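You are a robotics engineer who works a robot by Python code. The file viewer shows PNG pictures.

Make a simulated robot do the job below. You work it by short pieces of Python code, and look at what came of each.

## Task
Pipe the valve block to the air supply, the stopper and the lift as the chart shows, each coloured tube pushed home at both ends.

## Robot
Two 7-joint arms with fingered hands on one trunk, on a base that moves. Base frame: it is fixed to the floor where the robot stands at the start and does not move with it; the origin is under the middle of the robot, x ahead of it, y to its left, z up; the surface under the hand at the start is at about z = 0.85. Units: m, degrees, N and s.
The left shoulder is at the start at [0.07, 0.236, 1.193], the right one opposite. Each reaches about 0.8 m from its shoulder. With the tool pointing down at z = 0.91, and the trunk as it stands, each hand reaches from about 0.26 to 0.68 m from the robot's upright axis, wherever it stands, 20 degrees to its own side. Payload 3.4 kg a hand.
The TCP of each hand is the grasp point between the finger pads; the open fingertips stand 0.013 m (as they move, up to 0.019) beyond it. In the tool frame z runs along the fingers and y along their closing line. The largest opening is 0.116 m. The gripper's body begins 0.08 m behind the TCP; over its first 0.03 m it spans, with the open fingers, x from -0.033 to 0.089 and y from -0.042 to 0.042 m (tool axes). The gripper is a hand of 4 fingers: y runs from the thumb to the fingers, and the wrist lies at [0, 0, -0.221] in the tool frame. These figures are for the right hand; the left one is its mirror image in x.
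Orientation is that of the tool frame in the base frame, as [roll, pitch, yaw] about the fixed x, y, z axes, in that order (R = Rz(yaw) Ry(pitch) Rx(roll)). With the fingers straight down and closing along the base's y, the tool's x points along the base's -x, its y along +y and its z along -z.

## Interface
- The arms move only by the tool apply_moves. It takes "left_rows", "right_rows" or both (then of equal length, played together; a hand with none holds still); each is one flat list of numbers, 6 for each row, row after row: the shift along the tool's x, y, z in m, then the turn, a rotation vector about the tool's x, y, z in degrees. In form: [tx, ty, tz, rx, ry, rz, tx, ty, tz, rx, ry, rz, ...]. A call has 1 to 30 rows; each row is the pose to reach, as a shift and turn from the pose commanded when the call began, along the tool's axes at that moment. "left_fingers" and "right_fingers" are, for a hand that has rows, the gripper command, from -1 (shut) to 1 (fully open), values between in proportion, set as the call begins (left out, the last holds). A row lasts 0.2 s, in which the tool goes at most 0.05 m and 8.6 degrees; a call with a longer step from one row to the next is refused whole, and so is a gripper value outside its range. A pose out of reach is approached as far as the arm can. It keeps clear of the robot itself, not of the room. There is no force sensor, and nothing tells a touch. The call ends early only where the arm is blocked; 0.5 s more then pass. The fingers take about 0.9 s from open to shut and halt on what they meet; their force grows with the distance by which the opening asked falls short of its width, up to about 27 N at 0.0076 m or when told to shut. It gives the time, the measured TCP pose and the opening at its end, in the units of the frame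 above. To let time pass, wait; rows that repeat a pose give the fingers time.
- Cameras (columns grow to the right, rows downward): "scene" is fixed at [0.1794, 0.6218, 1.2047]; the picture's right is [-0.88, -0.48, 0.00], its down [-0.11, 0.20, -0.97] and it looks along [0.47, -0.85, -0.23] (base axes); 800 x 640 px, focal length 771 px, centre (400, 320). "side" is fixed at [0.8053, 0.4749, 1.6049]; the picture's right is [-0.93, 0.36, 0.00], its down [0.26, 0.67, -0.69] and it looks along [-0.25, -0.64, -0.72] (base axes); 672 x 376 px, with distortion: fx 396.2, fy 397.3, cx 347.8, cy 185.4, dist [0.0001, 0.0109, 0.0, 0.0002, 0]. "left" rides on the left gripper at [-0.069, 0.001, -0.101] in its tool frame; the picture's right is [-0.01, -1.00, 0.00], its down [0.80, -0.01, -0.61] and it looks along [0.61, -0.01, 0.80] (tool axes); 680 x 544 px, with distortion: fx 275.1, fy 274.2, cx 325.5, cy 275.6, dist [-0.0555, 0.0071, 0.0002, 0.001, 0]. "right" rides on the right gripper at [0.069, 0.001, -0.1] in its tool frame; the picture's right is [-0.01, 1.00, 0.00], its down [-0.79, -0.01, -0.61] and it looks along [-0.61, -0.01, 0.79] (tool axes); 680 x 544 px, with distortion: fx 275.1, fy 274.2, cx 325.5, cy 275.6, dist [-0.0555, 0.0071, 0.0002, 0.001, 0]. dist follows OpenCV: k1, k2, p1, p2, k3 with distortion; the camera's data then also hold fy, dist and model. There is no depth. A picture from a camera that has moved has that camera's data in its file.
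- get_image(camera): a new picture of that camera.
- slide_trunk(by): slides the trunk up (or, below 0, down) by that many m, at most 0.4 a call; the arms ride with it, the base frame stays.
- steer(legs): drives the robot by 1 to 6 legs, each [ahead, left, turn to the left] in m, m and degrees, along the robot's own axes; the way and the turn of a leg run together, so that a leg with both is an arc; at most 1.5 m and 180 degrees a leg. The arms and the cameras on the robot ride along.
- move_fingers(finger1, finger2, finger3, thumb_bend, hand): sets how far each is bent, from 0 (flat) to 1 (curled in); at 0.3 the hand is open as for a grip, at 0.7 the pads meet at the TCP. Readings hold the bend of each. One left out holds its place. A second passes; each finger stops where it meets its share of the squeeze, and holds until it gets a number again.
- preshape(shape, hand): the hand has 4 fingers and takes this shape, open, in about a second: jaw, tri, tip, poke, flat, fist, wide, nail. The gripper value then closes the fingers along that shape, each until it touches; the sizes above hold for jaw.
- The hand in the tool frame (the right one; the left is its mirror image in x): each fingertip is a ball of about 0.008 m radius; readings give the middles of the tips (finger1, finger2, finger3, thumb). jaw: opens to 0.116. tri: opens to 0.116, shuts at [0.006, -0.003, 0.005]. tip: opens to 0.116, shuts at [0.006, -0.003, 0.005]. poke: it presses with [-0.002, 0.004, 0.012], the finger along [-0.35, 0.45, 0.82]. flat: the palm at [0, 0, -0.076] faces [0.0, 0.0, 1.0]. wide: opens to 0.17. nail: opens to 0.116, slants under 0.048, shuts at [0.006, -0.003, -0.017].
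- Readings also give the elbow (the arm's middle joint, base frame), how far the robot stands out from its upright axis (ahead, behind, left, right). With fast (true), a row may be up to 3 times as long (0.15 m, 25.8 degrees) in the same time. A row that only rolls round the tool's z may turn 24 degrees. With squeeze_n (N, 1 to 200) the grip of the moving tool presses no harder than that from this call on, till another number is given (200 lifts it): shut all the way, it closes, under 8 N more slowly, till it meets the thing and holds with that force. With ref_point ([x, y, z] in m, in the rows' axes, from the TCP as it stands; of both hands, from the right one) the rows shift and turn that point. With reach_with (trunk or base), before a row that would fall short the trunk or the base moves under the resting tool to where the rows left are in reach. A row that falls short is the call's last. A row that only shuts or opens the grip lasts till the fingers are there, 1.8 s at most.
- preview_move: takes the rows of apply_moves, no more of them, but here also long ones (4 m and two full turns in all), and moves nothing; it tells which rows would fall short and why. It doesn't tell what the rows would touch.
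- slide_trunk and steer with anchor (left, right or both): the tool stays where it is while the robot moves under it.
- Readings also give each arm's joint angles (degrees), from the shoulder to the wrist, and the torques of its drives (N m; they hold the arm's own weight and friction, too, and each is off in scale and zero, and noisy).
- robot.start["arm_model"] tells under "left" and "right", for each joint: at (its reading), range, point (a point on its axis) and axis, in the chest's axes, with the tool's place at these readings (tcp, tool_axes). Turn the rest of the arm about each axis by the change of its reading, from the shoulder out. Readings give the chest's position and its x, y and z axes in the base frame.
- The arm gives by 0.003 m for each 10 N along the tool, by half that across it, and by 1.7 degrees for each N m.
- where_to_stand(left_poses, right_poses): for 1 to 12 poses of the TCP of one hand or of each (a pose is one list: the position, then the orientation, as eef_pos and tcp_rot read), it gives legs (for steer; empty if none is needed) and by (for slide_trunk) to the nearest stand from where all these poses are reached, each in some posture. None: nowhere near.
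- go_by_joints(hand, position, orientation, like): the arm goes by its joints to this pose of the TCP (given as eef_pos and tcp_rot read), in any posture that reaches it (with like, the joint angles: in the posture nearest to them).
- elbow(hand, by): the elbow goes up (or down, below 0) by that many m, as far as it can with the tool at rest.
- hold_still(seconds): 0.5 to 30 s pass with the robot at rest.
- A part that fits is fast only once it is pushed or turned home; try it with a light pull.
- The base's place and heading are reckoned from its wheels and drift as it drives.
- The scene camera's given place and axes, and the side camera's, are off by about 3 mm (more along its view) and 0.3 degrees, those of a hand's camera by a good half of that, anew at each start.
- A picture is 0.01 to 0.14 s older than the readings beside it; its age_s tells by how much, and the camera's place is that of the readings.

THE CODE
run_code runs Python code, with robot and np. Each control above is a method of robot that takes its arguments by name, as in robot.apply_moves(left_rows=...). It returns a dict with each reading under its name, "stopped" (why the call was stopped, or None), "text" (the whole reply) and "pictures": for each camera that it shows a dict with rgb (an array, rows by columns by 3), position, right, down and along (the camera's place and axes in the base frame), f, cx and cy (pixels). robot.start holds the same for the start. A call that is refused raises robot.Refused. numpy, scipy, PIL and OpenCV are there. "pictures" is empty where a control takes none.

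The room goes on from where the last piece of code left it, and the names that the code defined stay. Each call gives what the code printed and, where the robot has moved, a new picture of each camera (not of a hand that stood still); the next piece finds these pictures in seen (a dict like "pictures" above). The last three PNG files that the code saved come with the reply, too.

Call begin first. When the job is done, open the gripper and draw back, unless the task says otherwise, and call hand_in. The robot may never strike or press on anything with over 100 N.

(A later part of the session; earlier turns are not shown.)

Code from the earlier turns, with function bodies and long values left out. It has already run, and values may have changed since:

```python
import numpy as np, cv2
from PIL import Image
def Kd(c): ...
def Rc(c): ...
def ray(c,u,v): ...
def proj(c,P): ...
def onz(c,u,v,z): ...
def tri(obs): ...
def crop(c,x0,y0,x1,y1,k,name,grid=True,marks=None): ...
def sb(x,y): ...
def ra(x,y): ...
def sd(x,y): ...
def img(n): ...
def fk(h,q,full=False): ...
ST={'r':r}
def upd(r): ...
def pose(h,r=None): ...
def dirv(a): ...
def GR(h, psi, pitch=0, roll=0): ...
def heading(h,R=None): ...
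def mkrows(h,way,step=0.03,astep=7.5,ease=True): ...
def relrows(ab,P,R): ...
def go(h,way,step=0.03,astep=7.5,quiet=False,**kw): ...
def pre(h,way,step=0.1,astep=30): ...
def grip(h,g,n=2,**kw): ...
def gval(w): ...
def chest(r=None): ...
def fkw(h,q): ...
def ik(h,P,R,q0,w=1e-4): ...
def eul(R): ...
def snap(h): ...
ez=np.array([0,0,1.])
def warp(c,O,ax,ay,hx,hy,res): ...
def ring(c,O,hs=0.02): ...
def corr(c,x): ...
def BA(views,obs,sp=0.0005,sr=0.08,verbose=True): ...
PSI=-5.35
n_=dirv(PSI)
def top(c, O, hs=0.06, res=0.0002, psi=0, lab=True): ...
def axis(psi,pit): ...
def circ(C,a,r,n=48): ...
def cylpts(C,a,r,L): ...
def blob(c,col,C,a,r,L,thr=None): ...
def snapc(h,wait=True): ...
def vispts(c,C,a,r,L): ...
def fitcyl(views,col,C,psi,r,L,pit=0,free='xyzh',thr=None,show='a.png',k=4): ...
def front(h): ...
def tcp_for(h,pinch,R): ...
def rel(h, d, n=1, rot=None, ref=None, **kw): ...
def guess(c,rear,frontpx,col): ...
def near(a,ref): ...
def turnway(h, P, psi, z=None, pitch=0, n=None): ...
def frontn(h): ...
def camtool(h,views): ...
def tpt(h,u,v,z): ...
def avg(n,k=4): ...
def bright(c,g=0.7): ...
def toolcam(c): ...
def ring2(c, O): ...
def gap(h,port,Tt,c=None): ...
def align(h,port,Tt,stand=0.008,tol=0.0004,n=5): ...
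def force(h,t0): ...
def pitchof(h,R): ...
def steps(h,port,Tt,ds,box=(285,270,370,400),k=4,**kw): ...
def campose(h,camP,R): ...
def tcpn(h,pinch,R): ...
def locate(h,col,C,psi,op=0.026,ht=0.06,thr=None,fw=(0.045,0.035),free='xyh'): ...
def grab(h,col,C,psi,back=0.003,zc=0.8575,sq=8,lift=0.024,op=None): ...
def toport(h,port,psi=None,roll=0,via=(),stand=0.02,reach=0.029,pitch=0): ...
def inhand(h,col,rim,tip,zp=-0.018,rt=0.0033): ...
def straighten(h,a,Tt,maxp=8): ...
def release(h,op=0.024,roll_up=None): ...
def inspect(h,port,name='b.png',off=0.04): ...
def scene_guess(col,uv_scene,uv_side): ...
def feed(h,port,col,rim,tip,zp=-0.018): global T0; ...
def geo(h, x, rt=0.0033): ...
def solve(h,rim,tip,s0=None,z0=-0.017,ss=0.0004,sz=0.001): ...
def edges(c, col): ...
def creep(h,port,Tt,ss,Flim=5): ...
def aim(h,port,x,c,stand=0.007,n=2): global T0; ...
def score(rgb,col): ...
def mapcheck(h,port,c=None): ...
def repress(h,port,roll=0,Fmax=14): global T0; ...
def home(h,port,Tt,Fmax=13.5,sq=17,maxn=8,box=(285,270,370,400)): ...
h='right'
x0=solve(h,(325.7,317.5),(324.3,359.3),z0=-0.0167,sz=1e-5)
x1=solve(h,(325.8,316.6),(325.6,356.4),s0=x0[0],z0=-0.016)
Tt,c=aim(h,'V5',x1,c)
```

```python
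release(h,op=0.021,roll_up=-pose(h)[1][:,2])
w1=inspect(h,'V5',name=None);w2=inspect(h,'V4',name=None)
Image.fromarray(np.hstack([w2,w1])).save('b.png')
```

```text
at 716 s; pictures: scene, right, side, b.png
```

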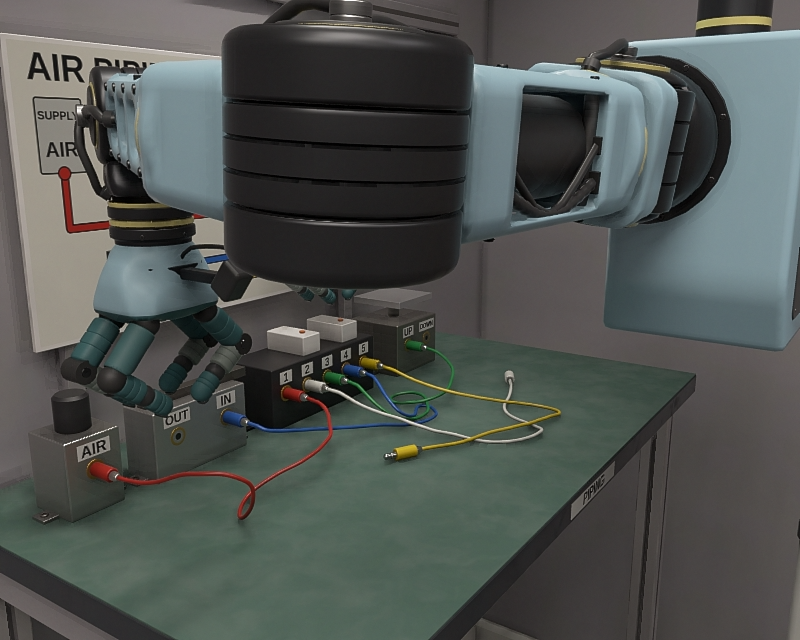

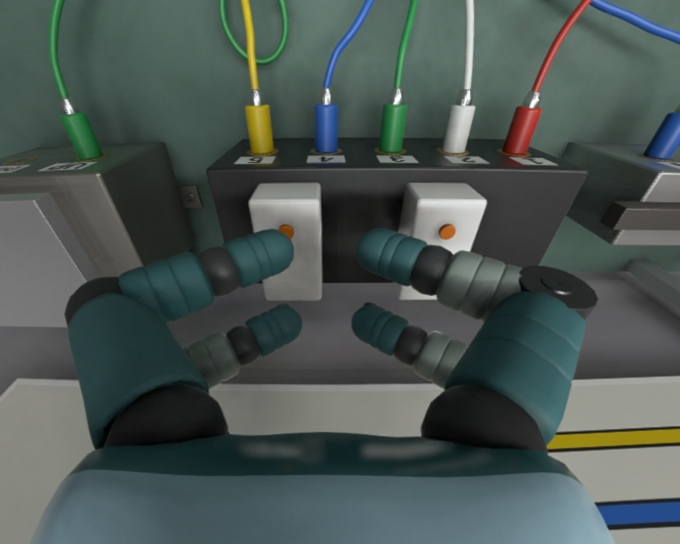

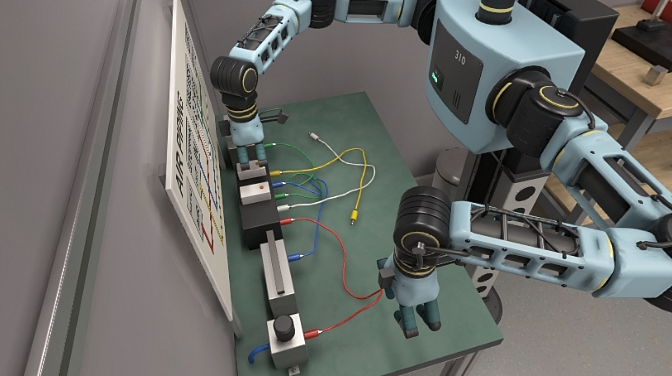

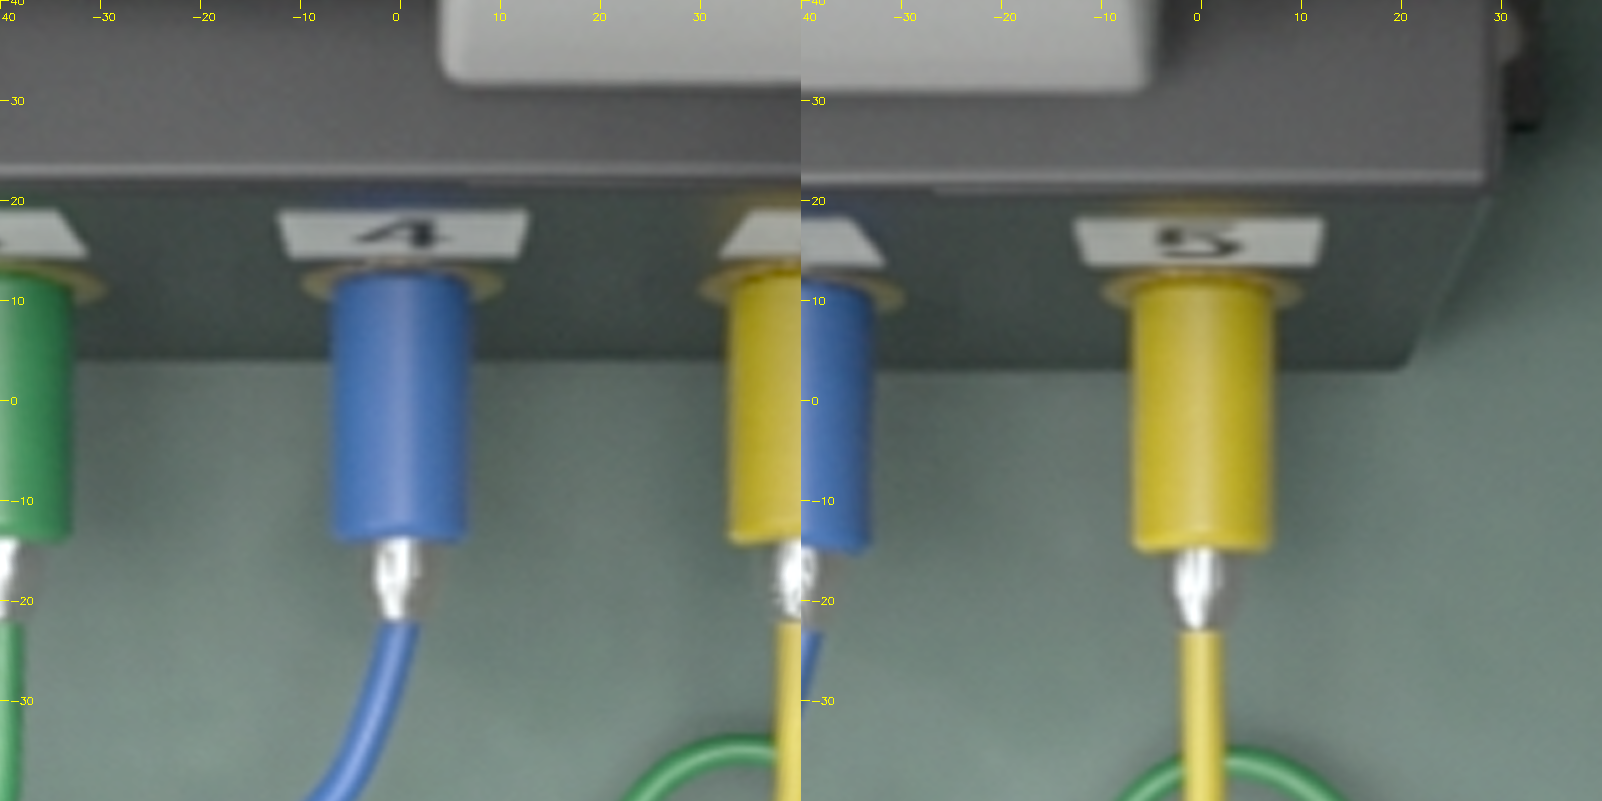

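```python
p=pose('right')[0]
go('right',(p-n_*0.08+ez*0.02,GR('right',PSI)),quiet=True)
go('right',turnway('right',np.array([0.59,-0.45,1.0]),-40),quiet=True)
s=img('scene')
crop(bright(s),360,420,460,480,8,'b.png')
Cy=onz(s,407,453,0.858);Ty=onz(s,387,457,0.858)
print(Cy,Ty,np.degrees(np.arctan2(*(Ty-Cy)[1::-1])))
h='left'
go(h,turnway(h,np.array([0.60,0.08,1.0]),20),quiet=True)
go(h,turnway(h,np.array([0.575,-0.03,0.96]),60))
c=snapc(h)
Image.fromarray(top(bright(c),np.r_[Cy[:2],0.858],hs=0.08,res=0.0002,psi=60)).save('a.png')
```

```text
[ 0.5604 -0.0906  0.858 ] [ 0.5746 -0.0701  0.858 ] 55.14713095015537
left at [ 0.5757 -0.0298  0.9594] err mm [ 0.7  0.2 -0.6] deg 0.22 q [91.5, 50.8, -96.6, 131.3, 87.0, -85.1, 56.3]
at 724 s; pictures: scene, right, left, side, b.png, a.png
```

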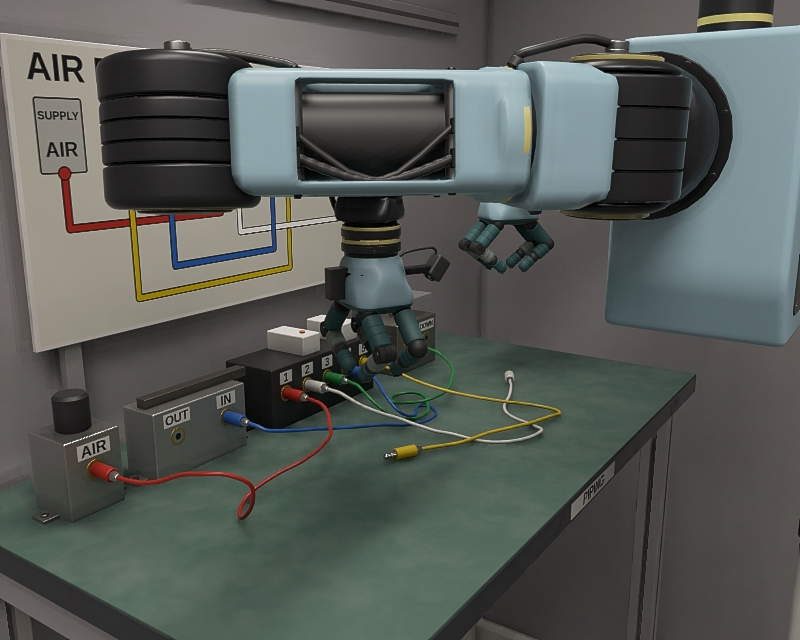

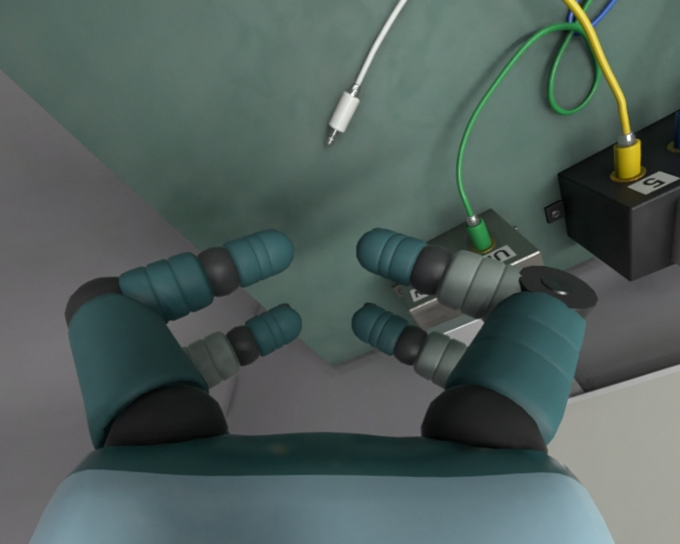

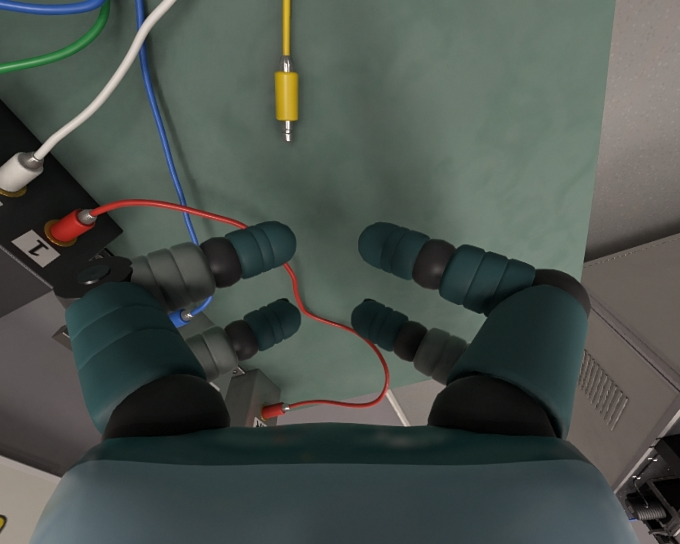

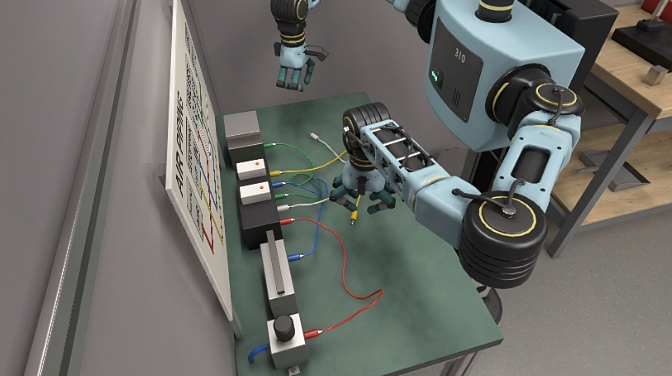

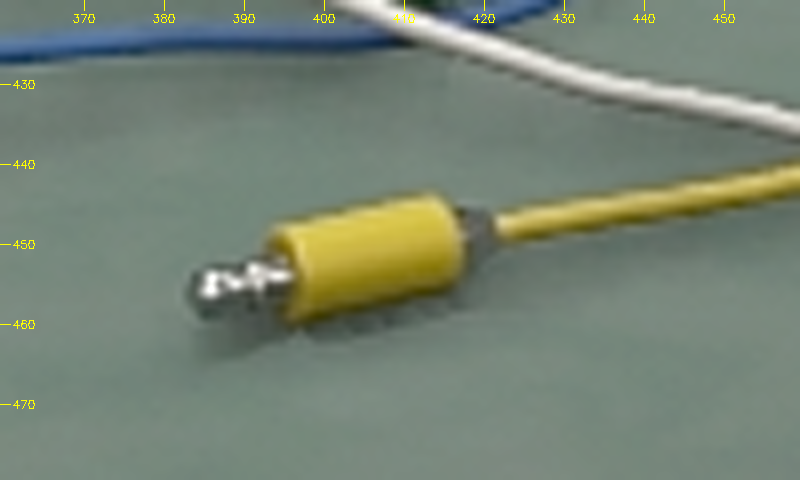

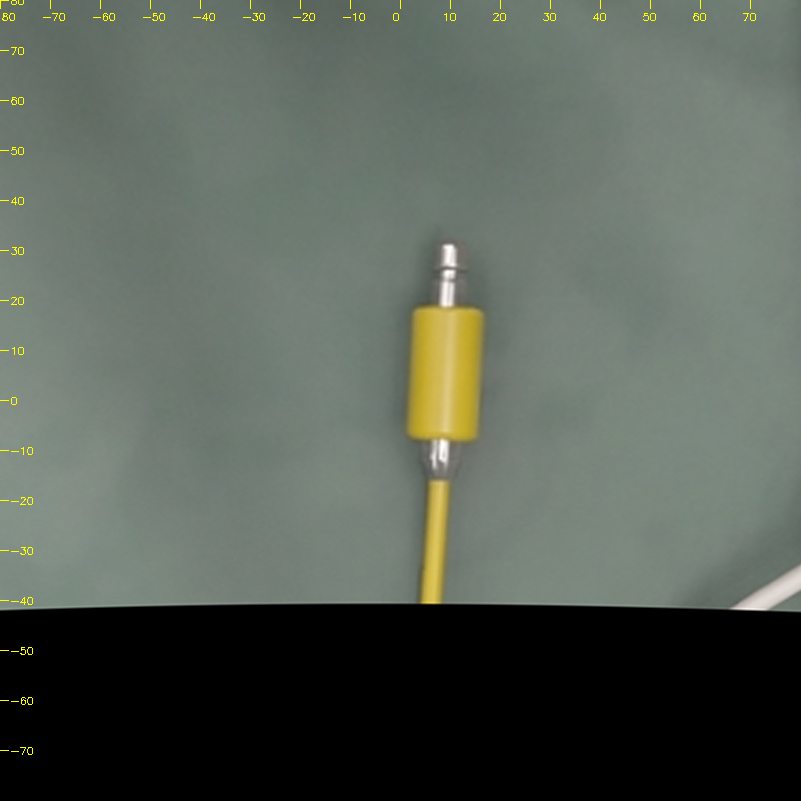

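```python
h='left'
C,psi=locate(h,'yellow',np.array([0.571,-0.0903,0.858]),57.5)
print(C,psi)
assert np.linalg.norm(C[:2]-[0.571,-0.0903])<0.015
c0,c1=grab(h,'yellow',C,psi,back=0.004,op=0.022,zc=0.858,sq=6)
Image.open('a.png').save('g.png')
ft=np.array(ST['r'][h+'_fingertips'])
if abs(ft[1,1]-ft[2,1])>0.022:
    c=toport(h,'OUT',roll=-4,via=[(np.array([0.57,-0.085,0.92]),52),(np.array([0.61,-0.01,0.96]),28),(np.array([0.66,0.06,0.93]),3)],reach=0.031,stand=0.014)
```

```text
fit C [ 0.5697 -0.09    0.8578] head 56.7 pitch 0.0 r 6.80 L 26.0 rms 0.52
fit C [ 0.5716 -0.0907  0.8578] head 56.2 pitch 0.0 r 6.80 L 26.0 rms 0.55
fit C [ 0.5705 -0.0904  0.8578] head 55.7 pitch 0.0 r 6.80 L 26.0 rms 1.45
[ 0.5705 -0.0904  0.8578] 55.73244138307899
down [ 0.5585 -0.1093  0.8417] [-1.4 -0.9 -6.9]
[[-0.0191, 0.0102, -0.0176], [0.0189, 0.0139, -0.0184], [0.0189, -0.0131, -0.0181], [-0.0192, -0.009, -0.0182]]
[[-0.0192, 0.0092, -0.0182], [0.0185, 0.0137, -0.0182], [0.0192, -0.012, -0.0179], [-0.0188, -0.0065, -0.017]]
left at [0.6971 0.0675 0.8791] err mm [ 0.3859 -0.9505  0.7825] deg 0.15 q [85.2, 58.7, -102.5, 104.6, 86.0, -71.7, -43.1]
[[-0.0192, 0.0092, -0.0182], [0.0185, 0.0137, -0.0182], [0.0192, -0.012, -0.0179], [-0.0188, -0.0065, -0.017]]
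at 742 s; pictures: scene, left, side, f.png, g.png, a.png
```

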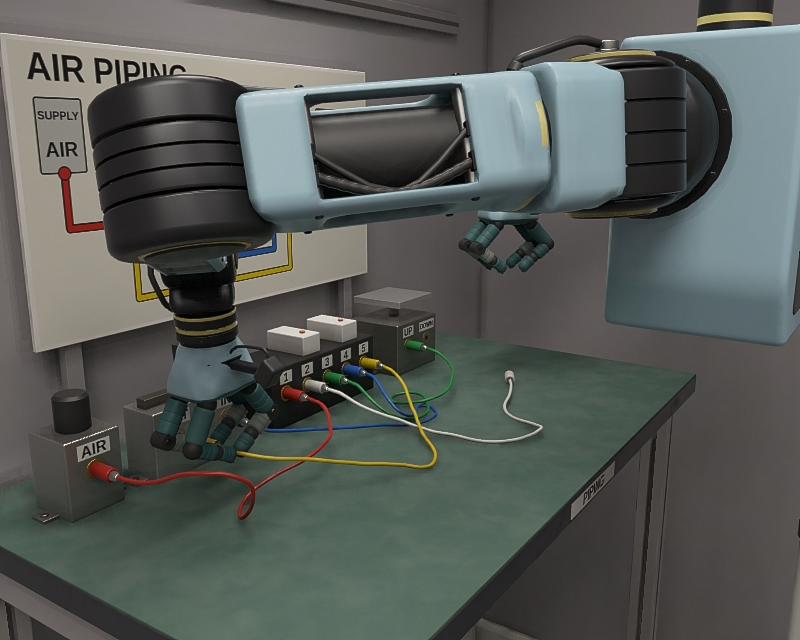

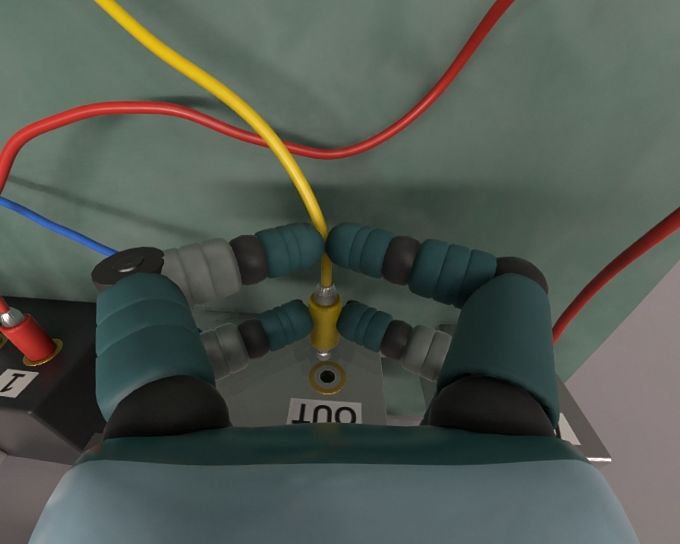

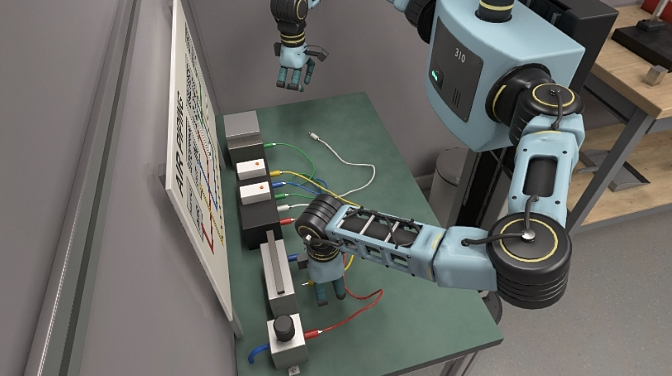

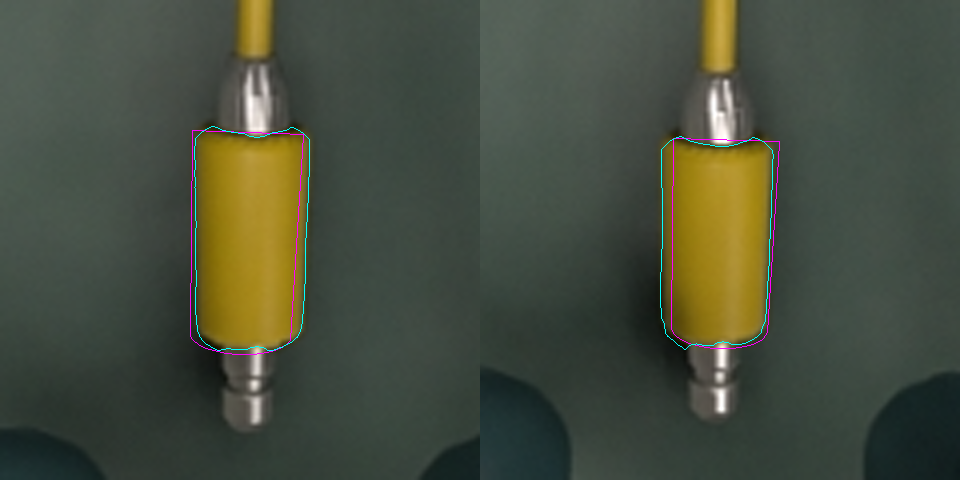

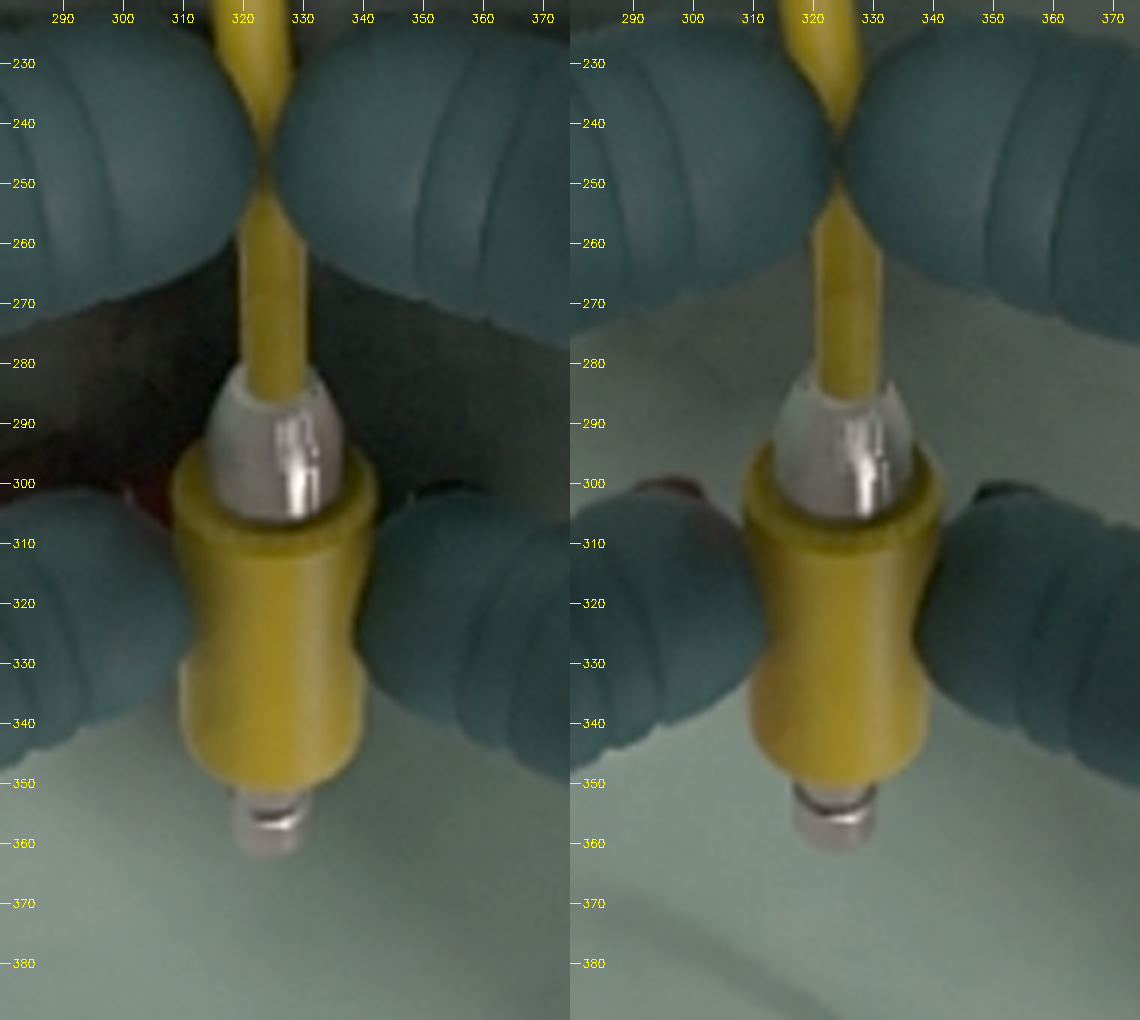

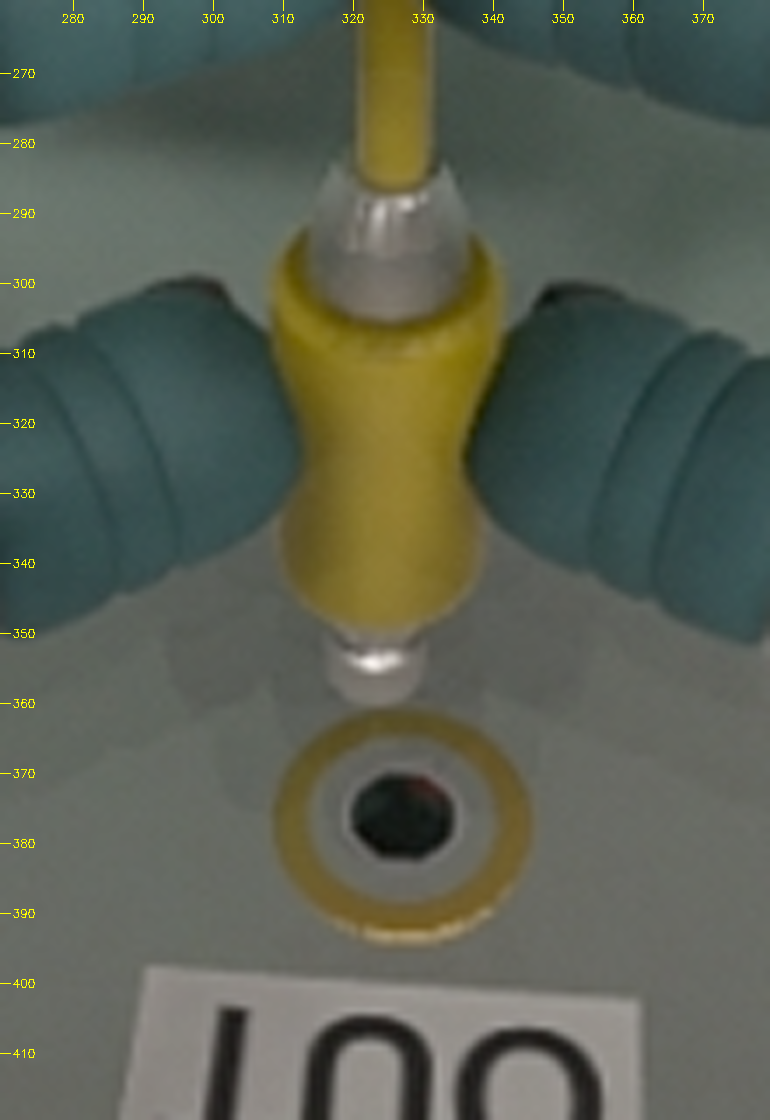

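```python
x0=solve(h,(325.3,311.3),(324.6,355.7),z0=-0.0163,sz=1e-5)
x1=solve(h,(324.9,310.2),(323.4,353.6),s0=x0[0],z0=-0.016)
Tt,c=aim(h,'OUT',x1,c)
```

```text
s 10.4 z -16.3 pitch 0.8 side -0.0 tip [ 0.0453 -0.0004 -0.0167] front px [324.7667 351.9634]
s 10.5 z -15.5 pitch -0.0 side 0.7 tip [ 0.0452  0.0002 -0.0155] front px [323.7463 350.1569]
OUT: port-tipball n 17.5 l 2.3 z 1.8 | ring vs map l 1.2 z 0.6 (score 0.97) head -5.3
turn [-0.0092 -0.0978  0.7206]
OUT: port-tipball n 7.6 l -1.0 z 0.0 | ring vs map l 0.1 z 1.0 (score 0.96) head -4.9
OUT: port-tipball n 7.2 l -0.3 z 0.7 | ring vs map l -0.1 z 0.7 (score 0.97) head -4.9
at 744 s; pictures: scene, left, side, a.png
```

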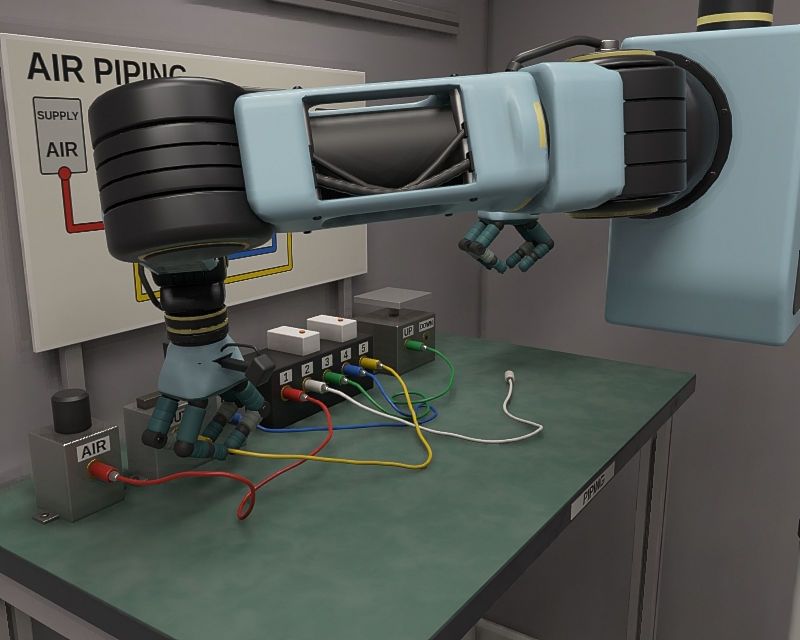

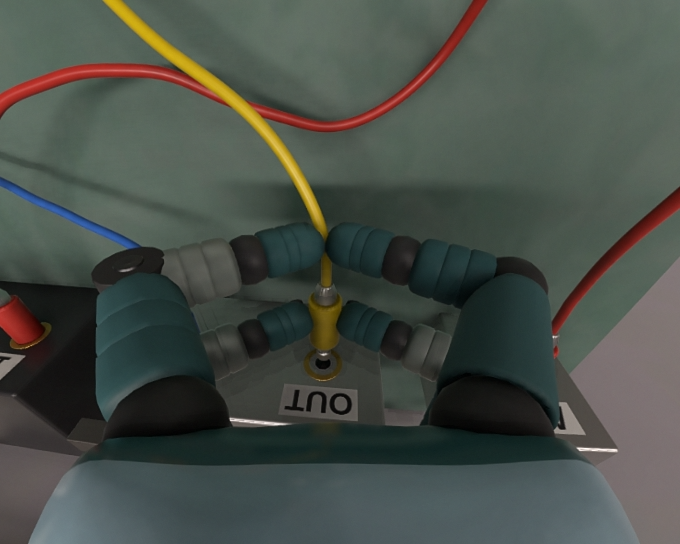

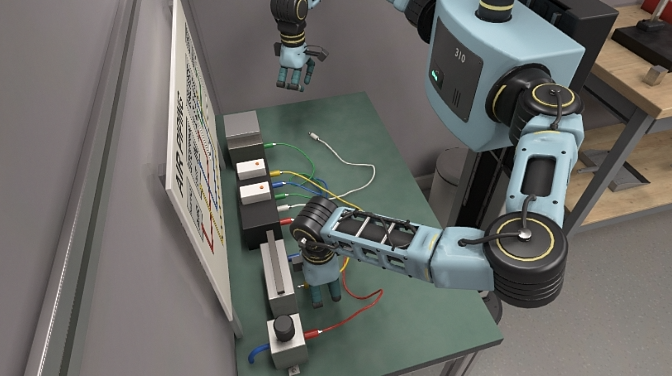

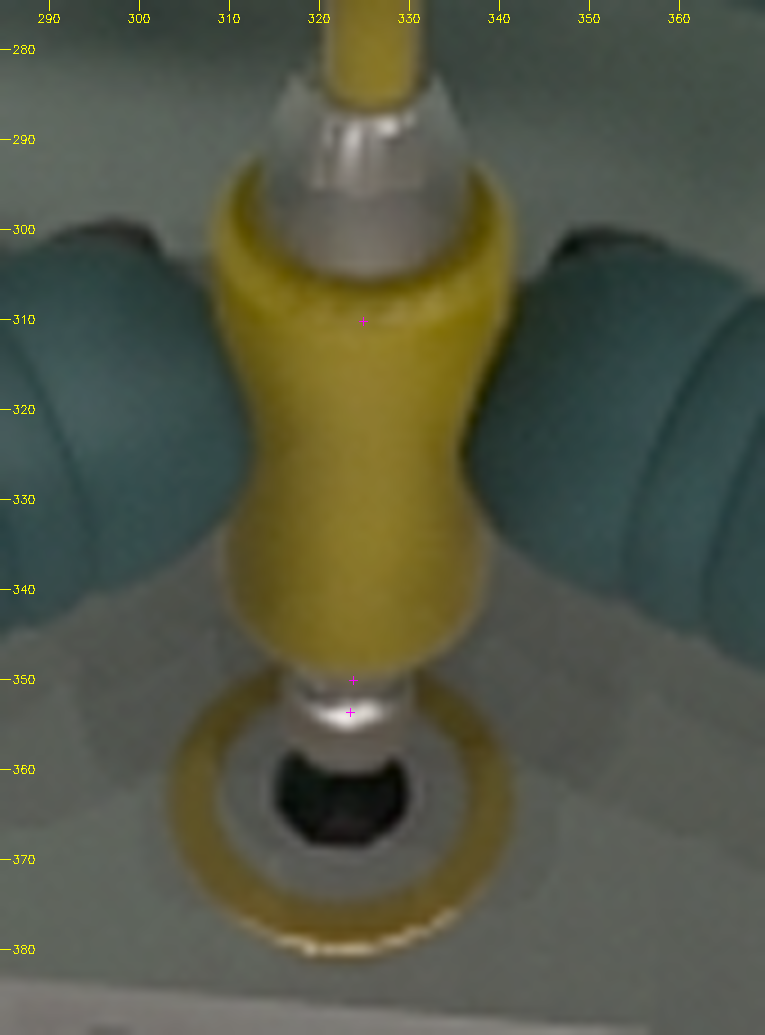

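```python
creep(h,'OUT',Tt,[0.003,0.0025,0.003,0.003],Flim=4.5)
```

```text
OUT: port-tipball n 6.5 l -0.2 z 0.1 | ring vs map l -0.5 z 0.4 (score 0.96) head -5.0
OUT: port-tipball n 4.5 l 0.3 z -0.4 | ring vs map l -0.7 z -1.1 (score 0.96) head -5.0
   F [-0.2  0.4  0.7] [[0.0185, 0.0137, -0.0182], [0.0192, -0.012, -0.0179]]
OUT: port-tipball n 1.3 l -0.0 z -0.6 | ring vs map l 0.1 z -0.2 (score 0.95) head -4.9
   F [-0.3  0.2  0.8] [[0.0185, 0.0137, -0.0182], [0.0192, -0.012, -0.0179]]
OUT: port-tipball n -0.1 l -0.4 z -0.3 | ring vs map l -0.5 z 0.4 (score 0.93) head -4.9
   F [1.  0.5 1.4] [[0.0185, 0.0137, -0.0182], [0.0192, -0.012, -0.0179]]
OUT: port-tipball n -3.8 l 0.1 z 0.8 | ring vs map l -0.5 z 0.7 (score 0.93) head -4.9
   F [3.8 0.  1.2] [[0.0185, 0.0137, -0.0182], [0.0192, -0.012, -0.0179]]
at 749 s; pictures: scene, left, side, a.png
```

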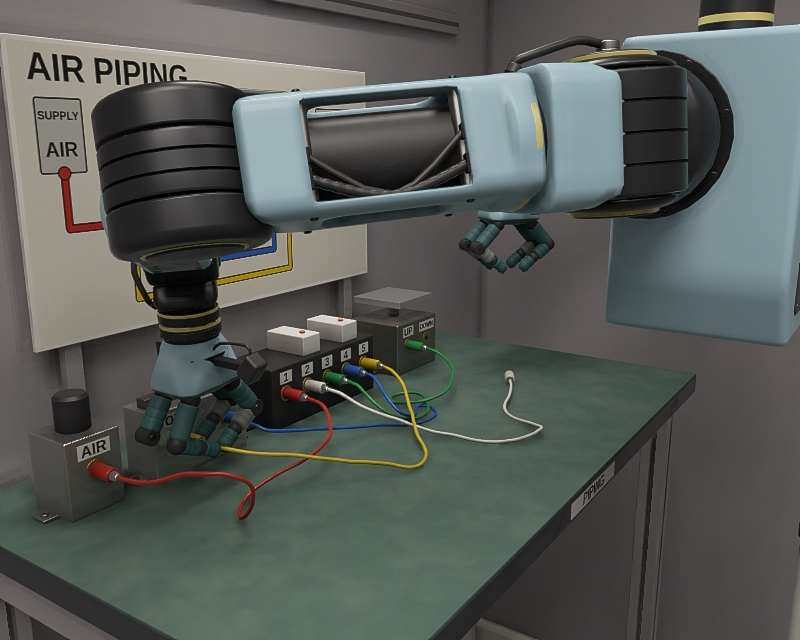

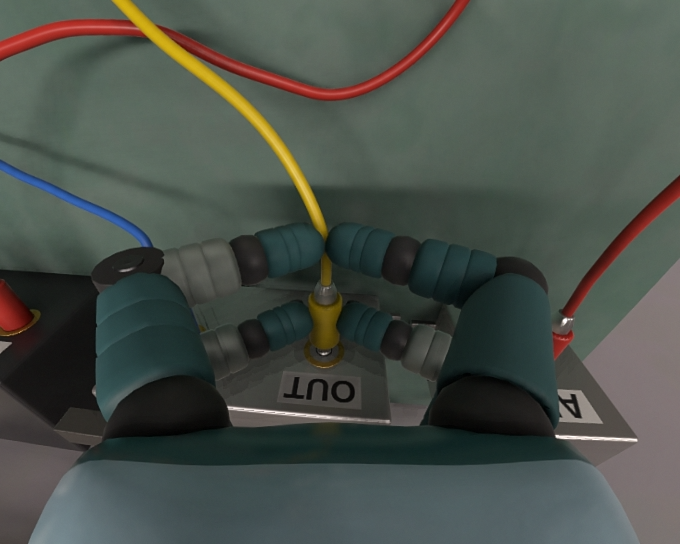

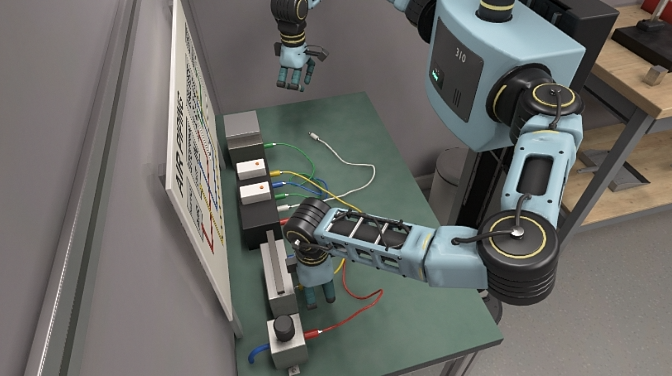

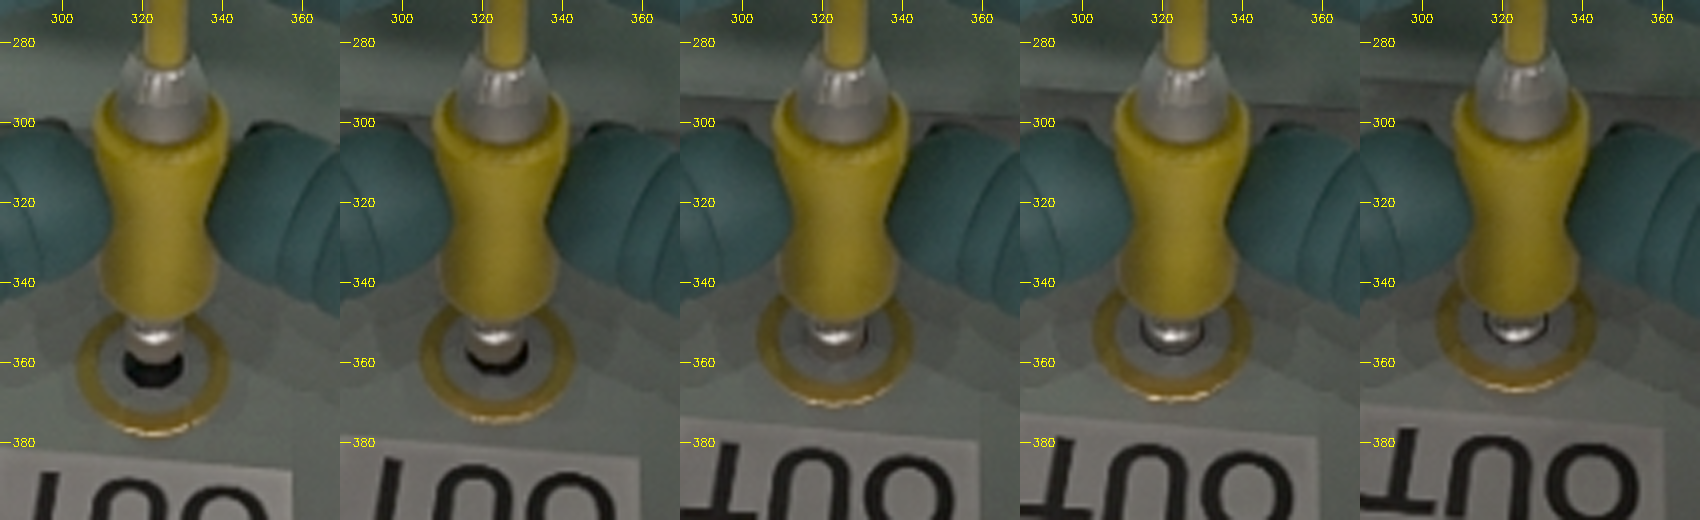

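```python
home(h,'OUT',Tt)
```

```text
depth 6.3 F [3.9 0.1 0.9] [[0.019, 0.0116, -0.0185], [0.0178, -0.011, -0.0193]]
depth 6.7 F [7.5 0.3 1. ] [[0.019, 0.0116, -0.0185], [0.0178, -0.011, -0.0193]]
depth 10.7 F [8.2 0.1 3.1] [[0.019, 0.0116, -0.0185], [0.0178, -0.011, -0.0193]]
depth 12.1 F [10.   0.8  2.9] [[0.019, 0.0116, -0.0185], [0.0178, -0.011, -0.0193]]
depth 12.6 F [15.5 -0.4  2.1] [[0.019, 0.0116, -0.0185], [0.0178, -0.011, -0.0193]]
unloaded depth 12.0 [2.  0.3 1.1]
at 756 s; pictures: scene, left, side, a.png
```

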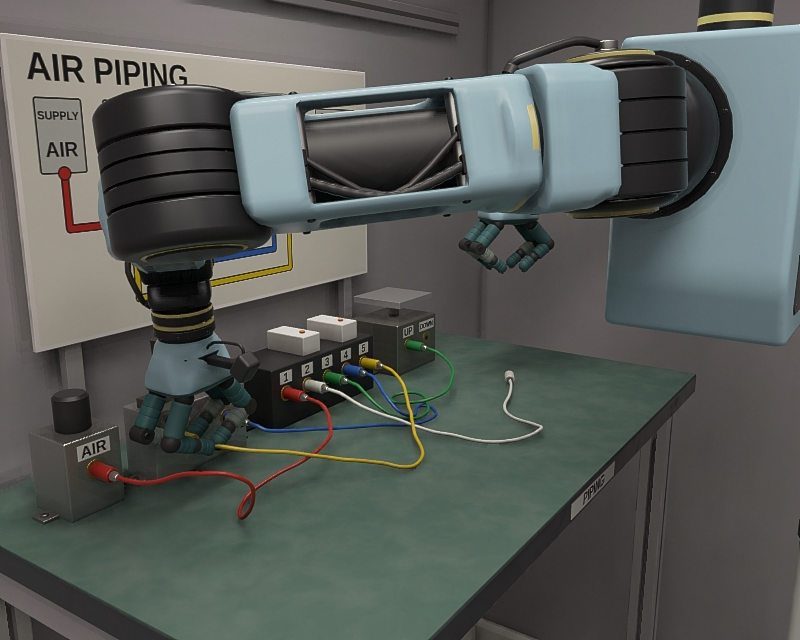

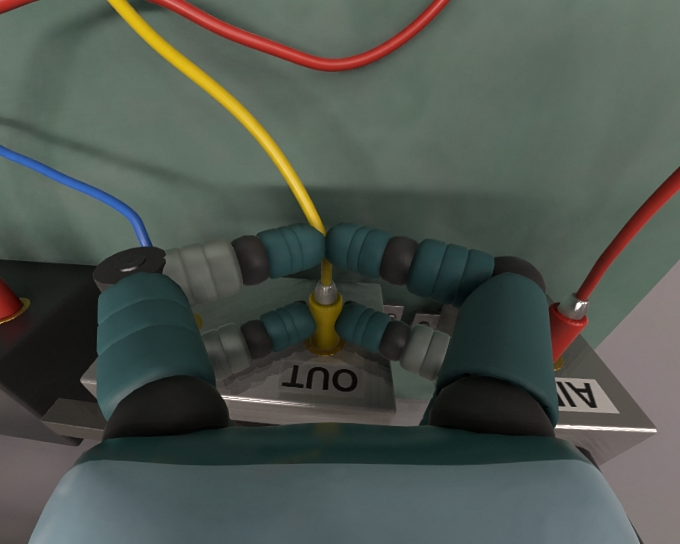

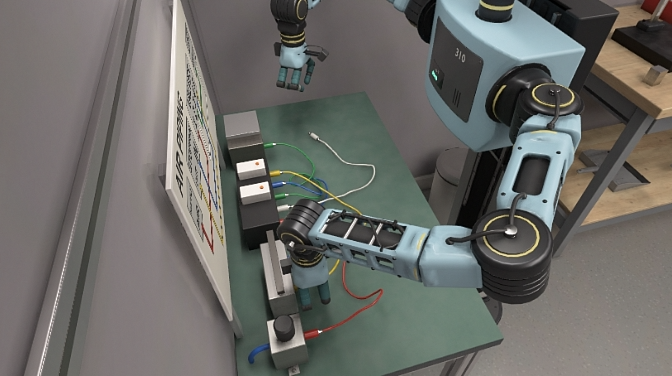

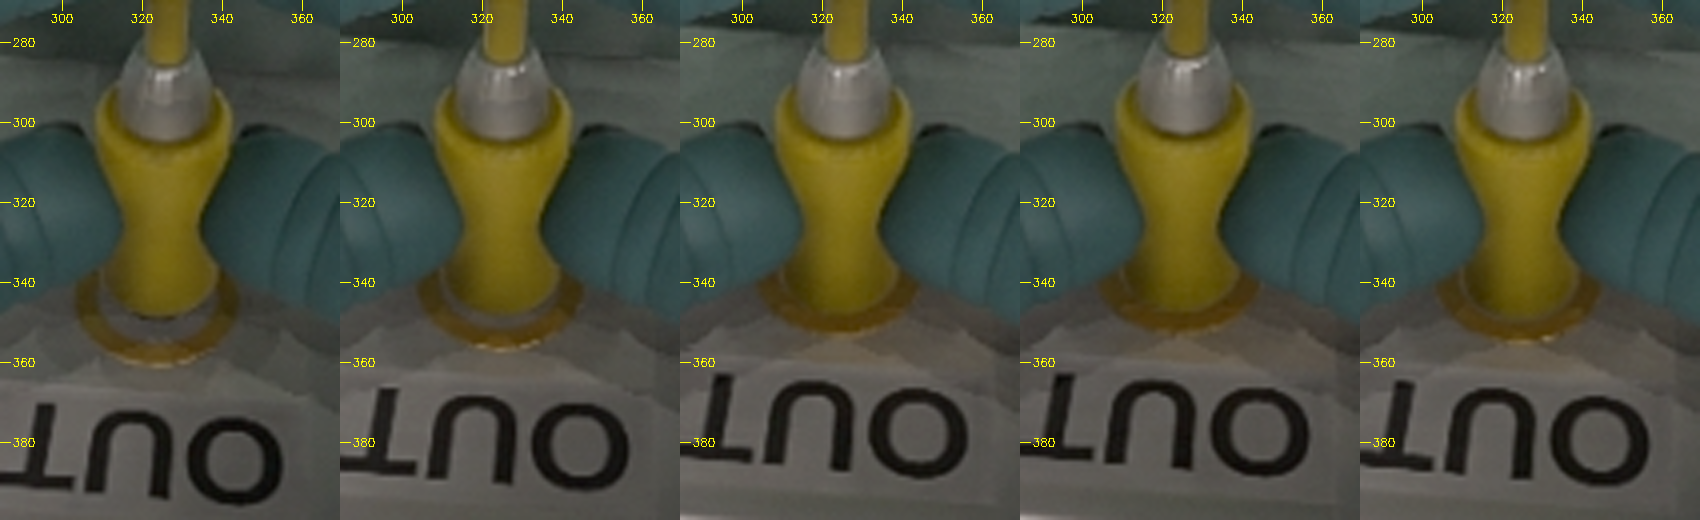

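```python
release(h,op=0.021,roll_up=-pose(h)[1][:,2])
w1=inspect(h,'OUT',name=None);w2=inspect(h,'IN',name=None)
Image.fromarray(np.hstack([w1,w2])).save('b.png')
p=pose(h)[0]
go(h,[(p-n_*0.08+ez*0.03,GR(h,PSI)),(np.array([0.61,0.2,1.03]),GR(h,PSI))],quiet=True)
h='right'
c=snapc(h)
Cw=onz(c,344,111,0.858);Tw=onz(c,331,141,0.858)
ps=np.degrees(np.arctan2(*(Tw-Cw)[1::-1]));print(Cw,Tw,ps)
Image.fromarray(top(bright(c),np.r_[Cw[:2],0.858],hs=0.06,res=0.0002,psi=ps)).save('a.png')
```

```text
[ 0.5647 -0.41    0.858 ] [ 0.5751 -0.4316  0.858 ] -64.31116832753476
at 767 s; pictures: scene, left, side, b.png, a.png
```

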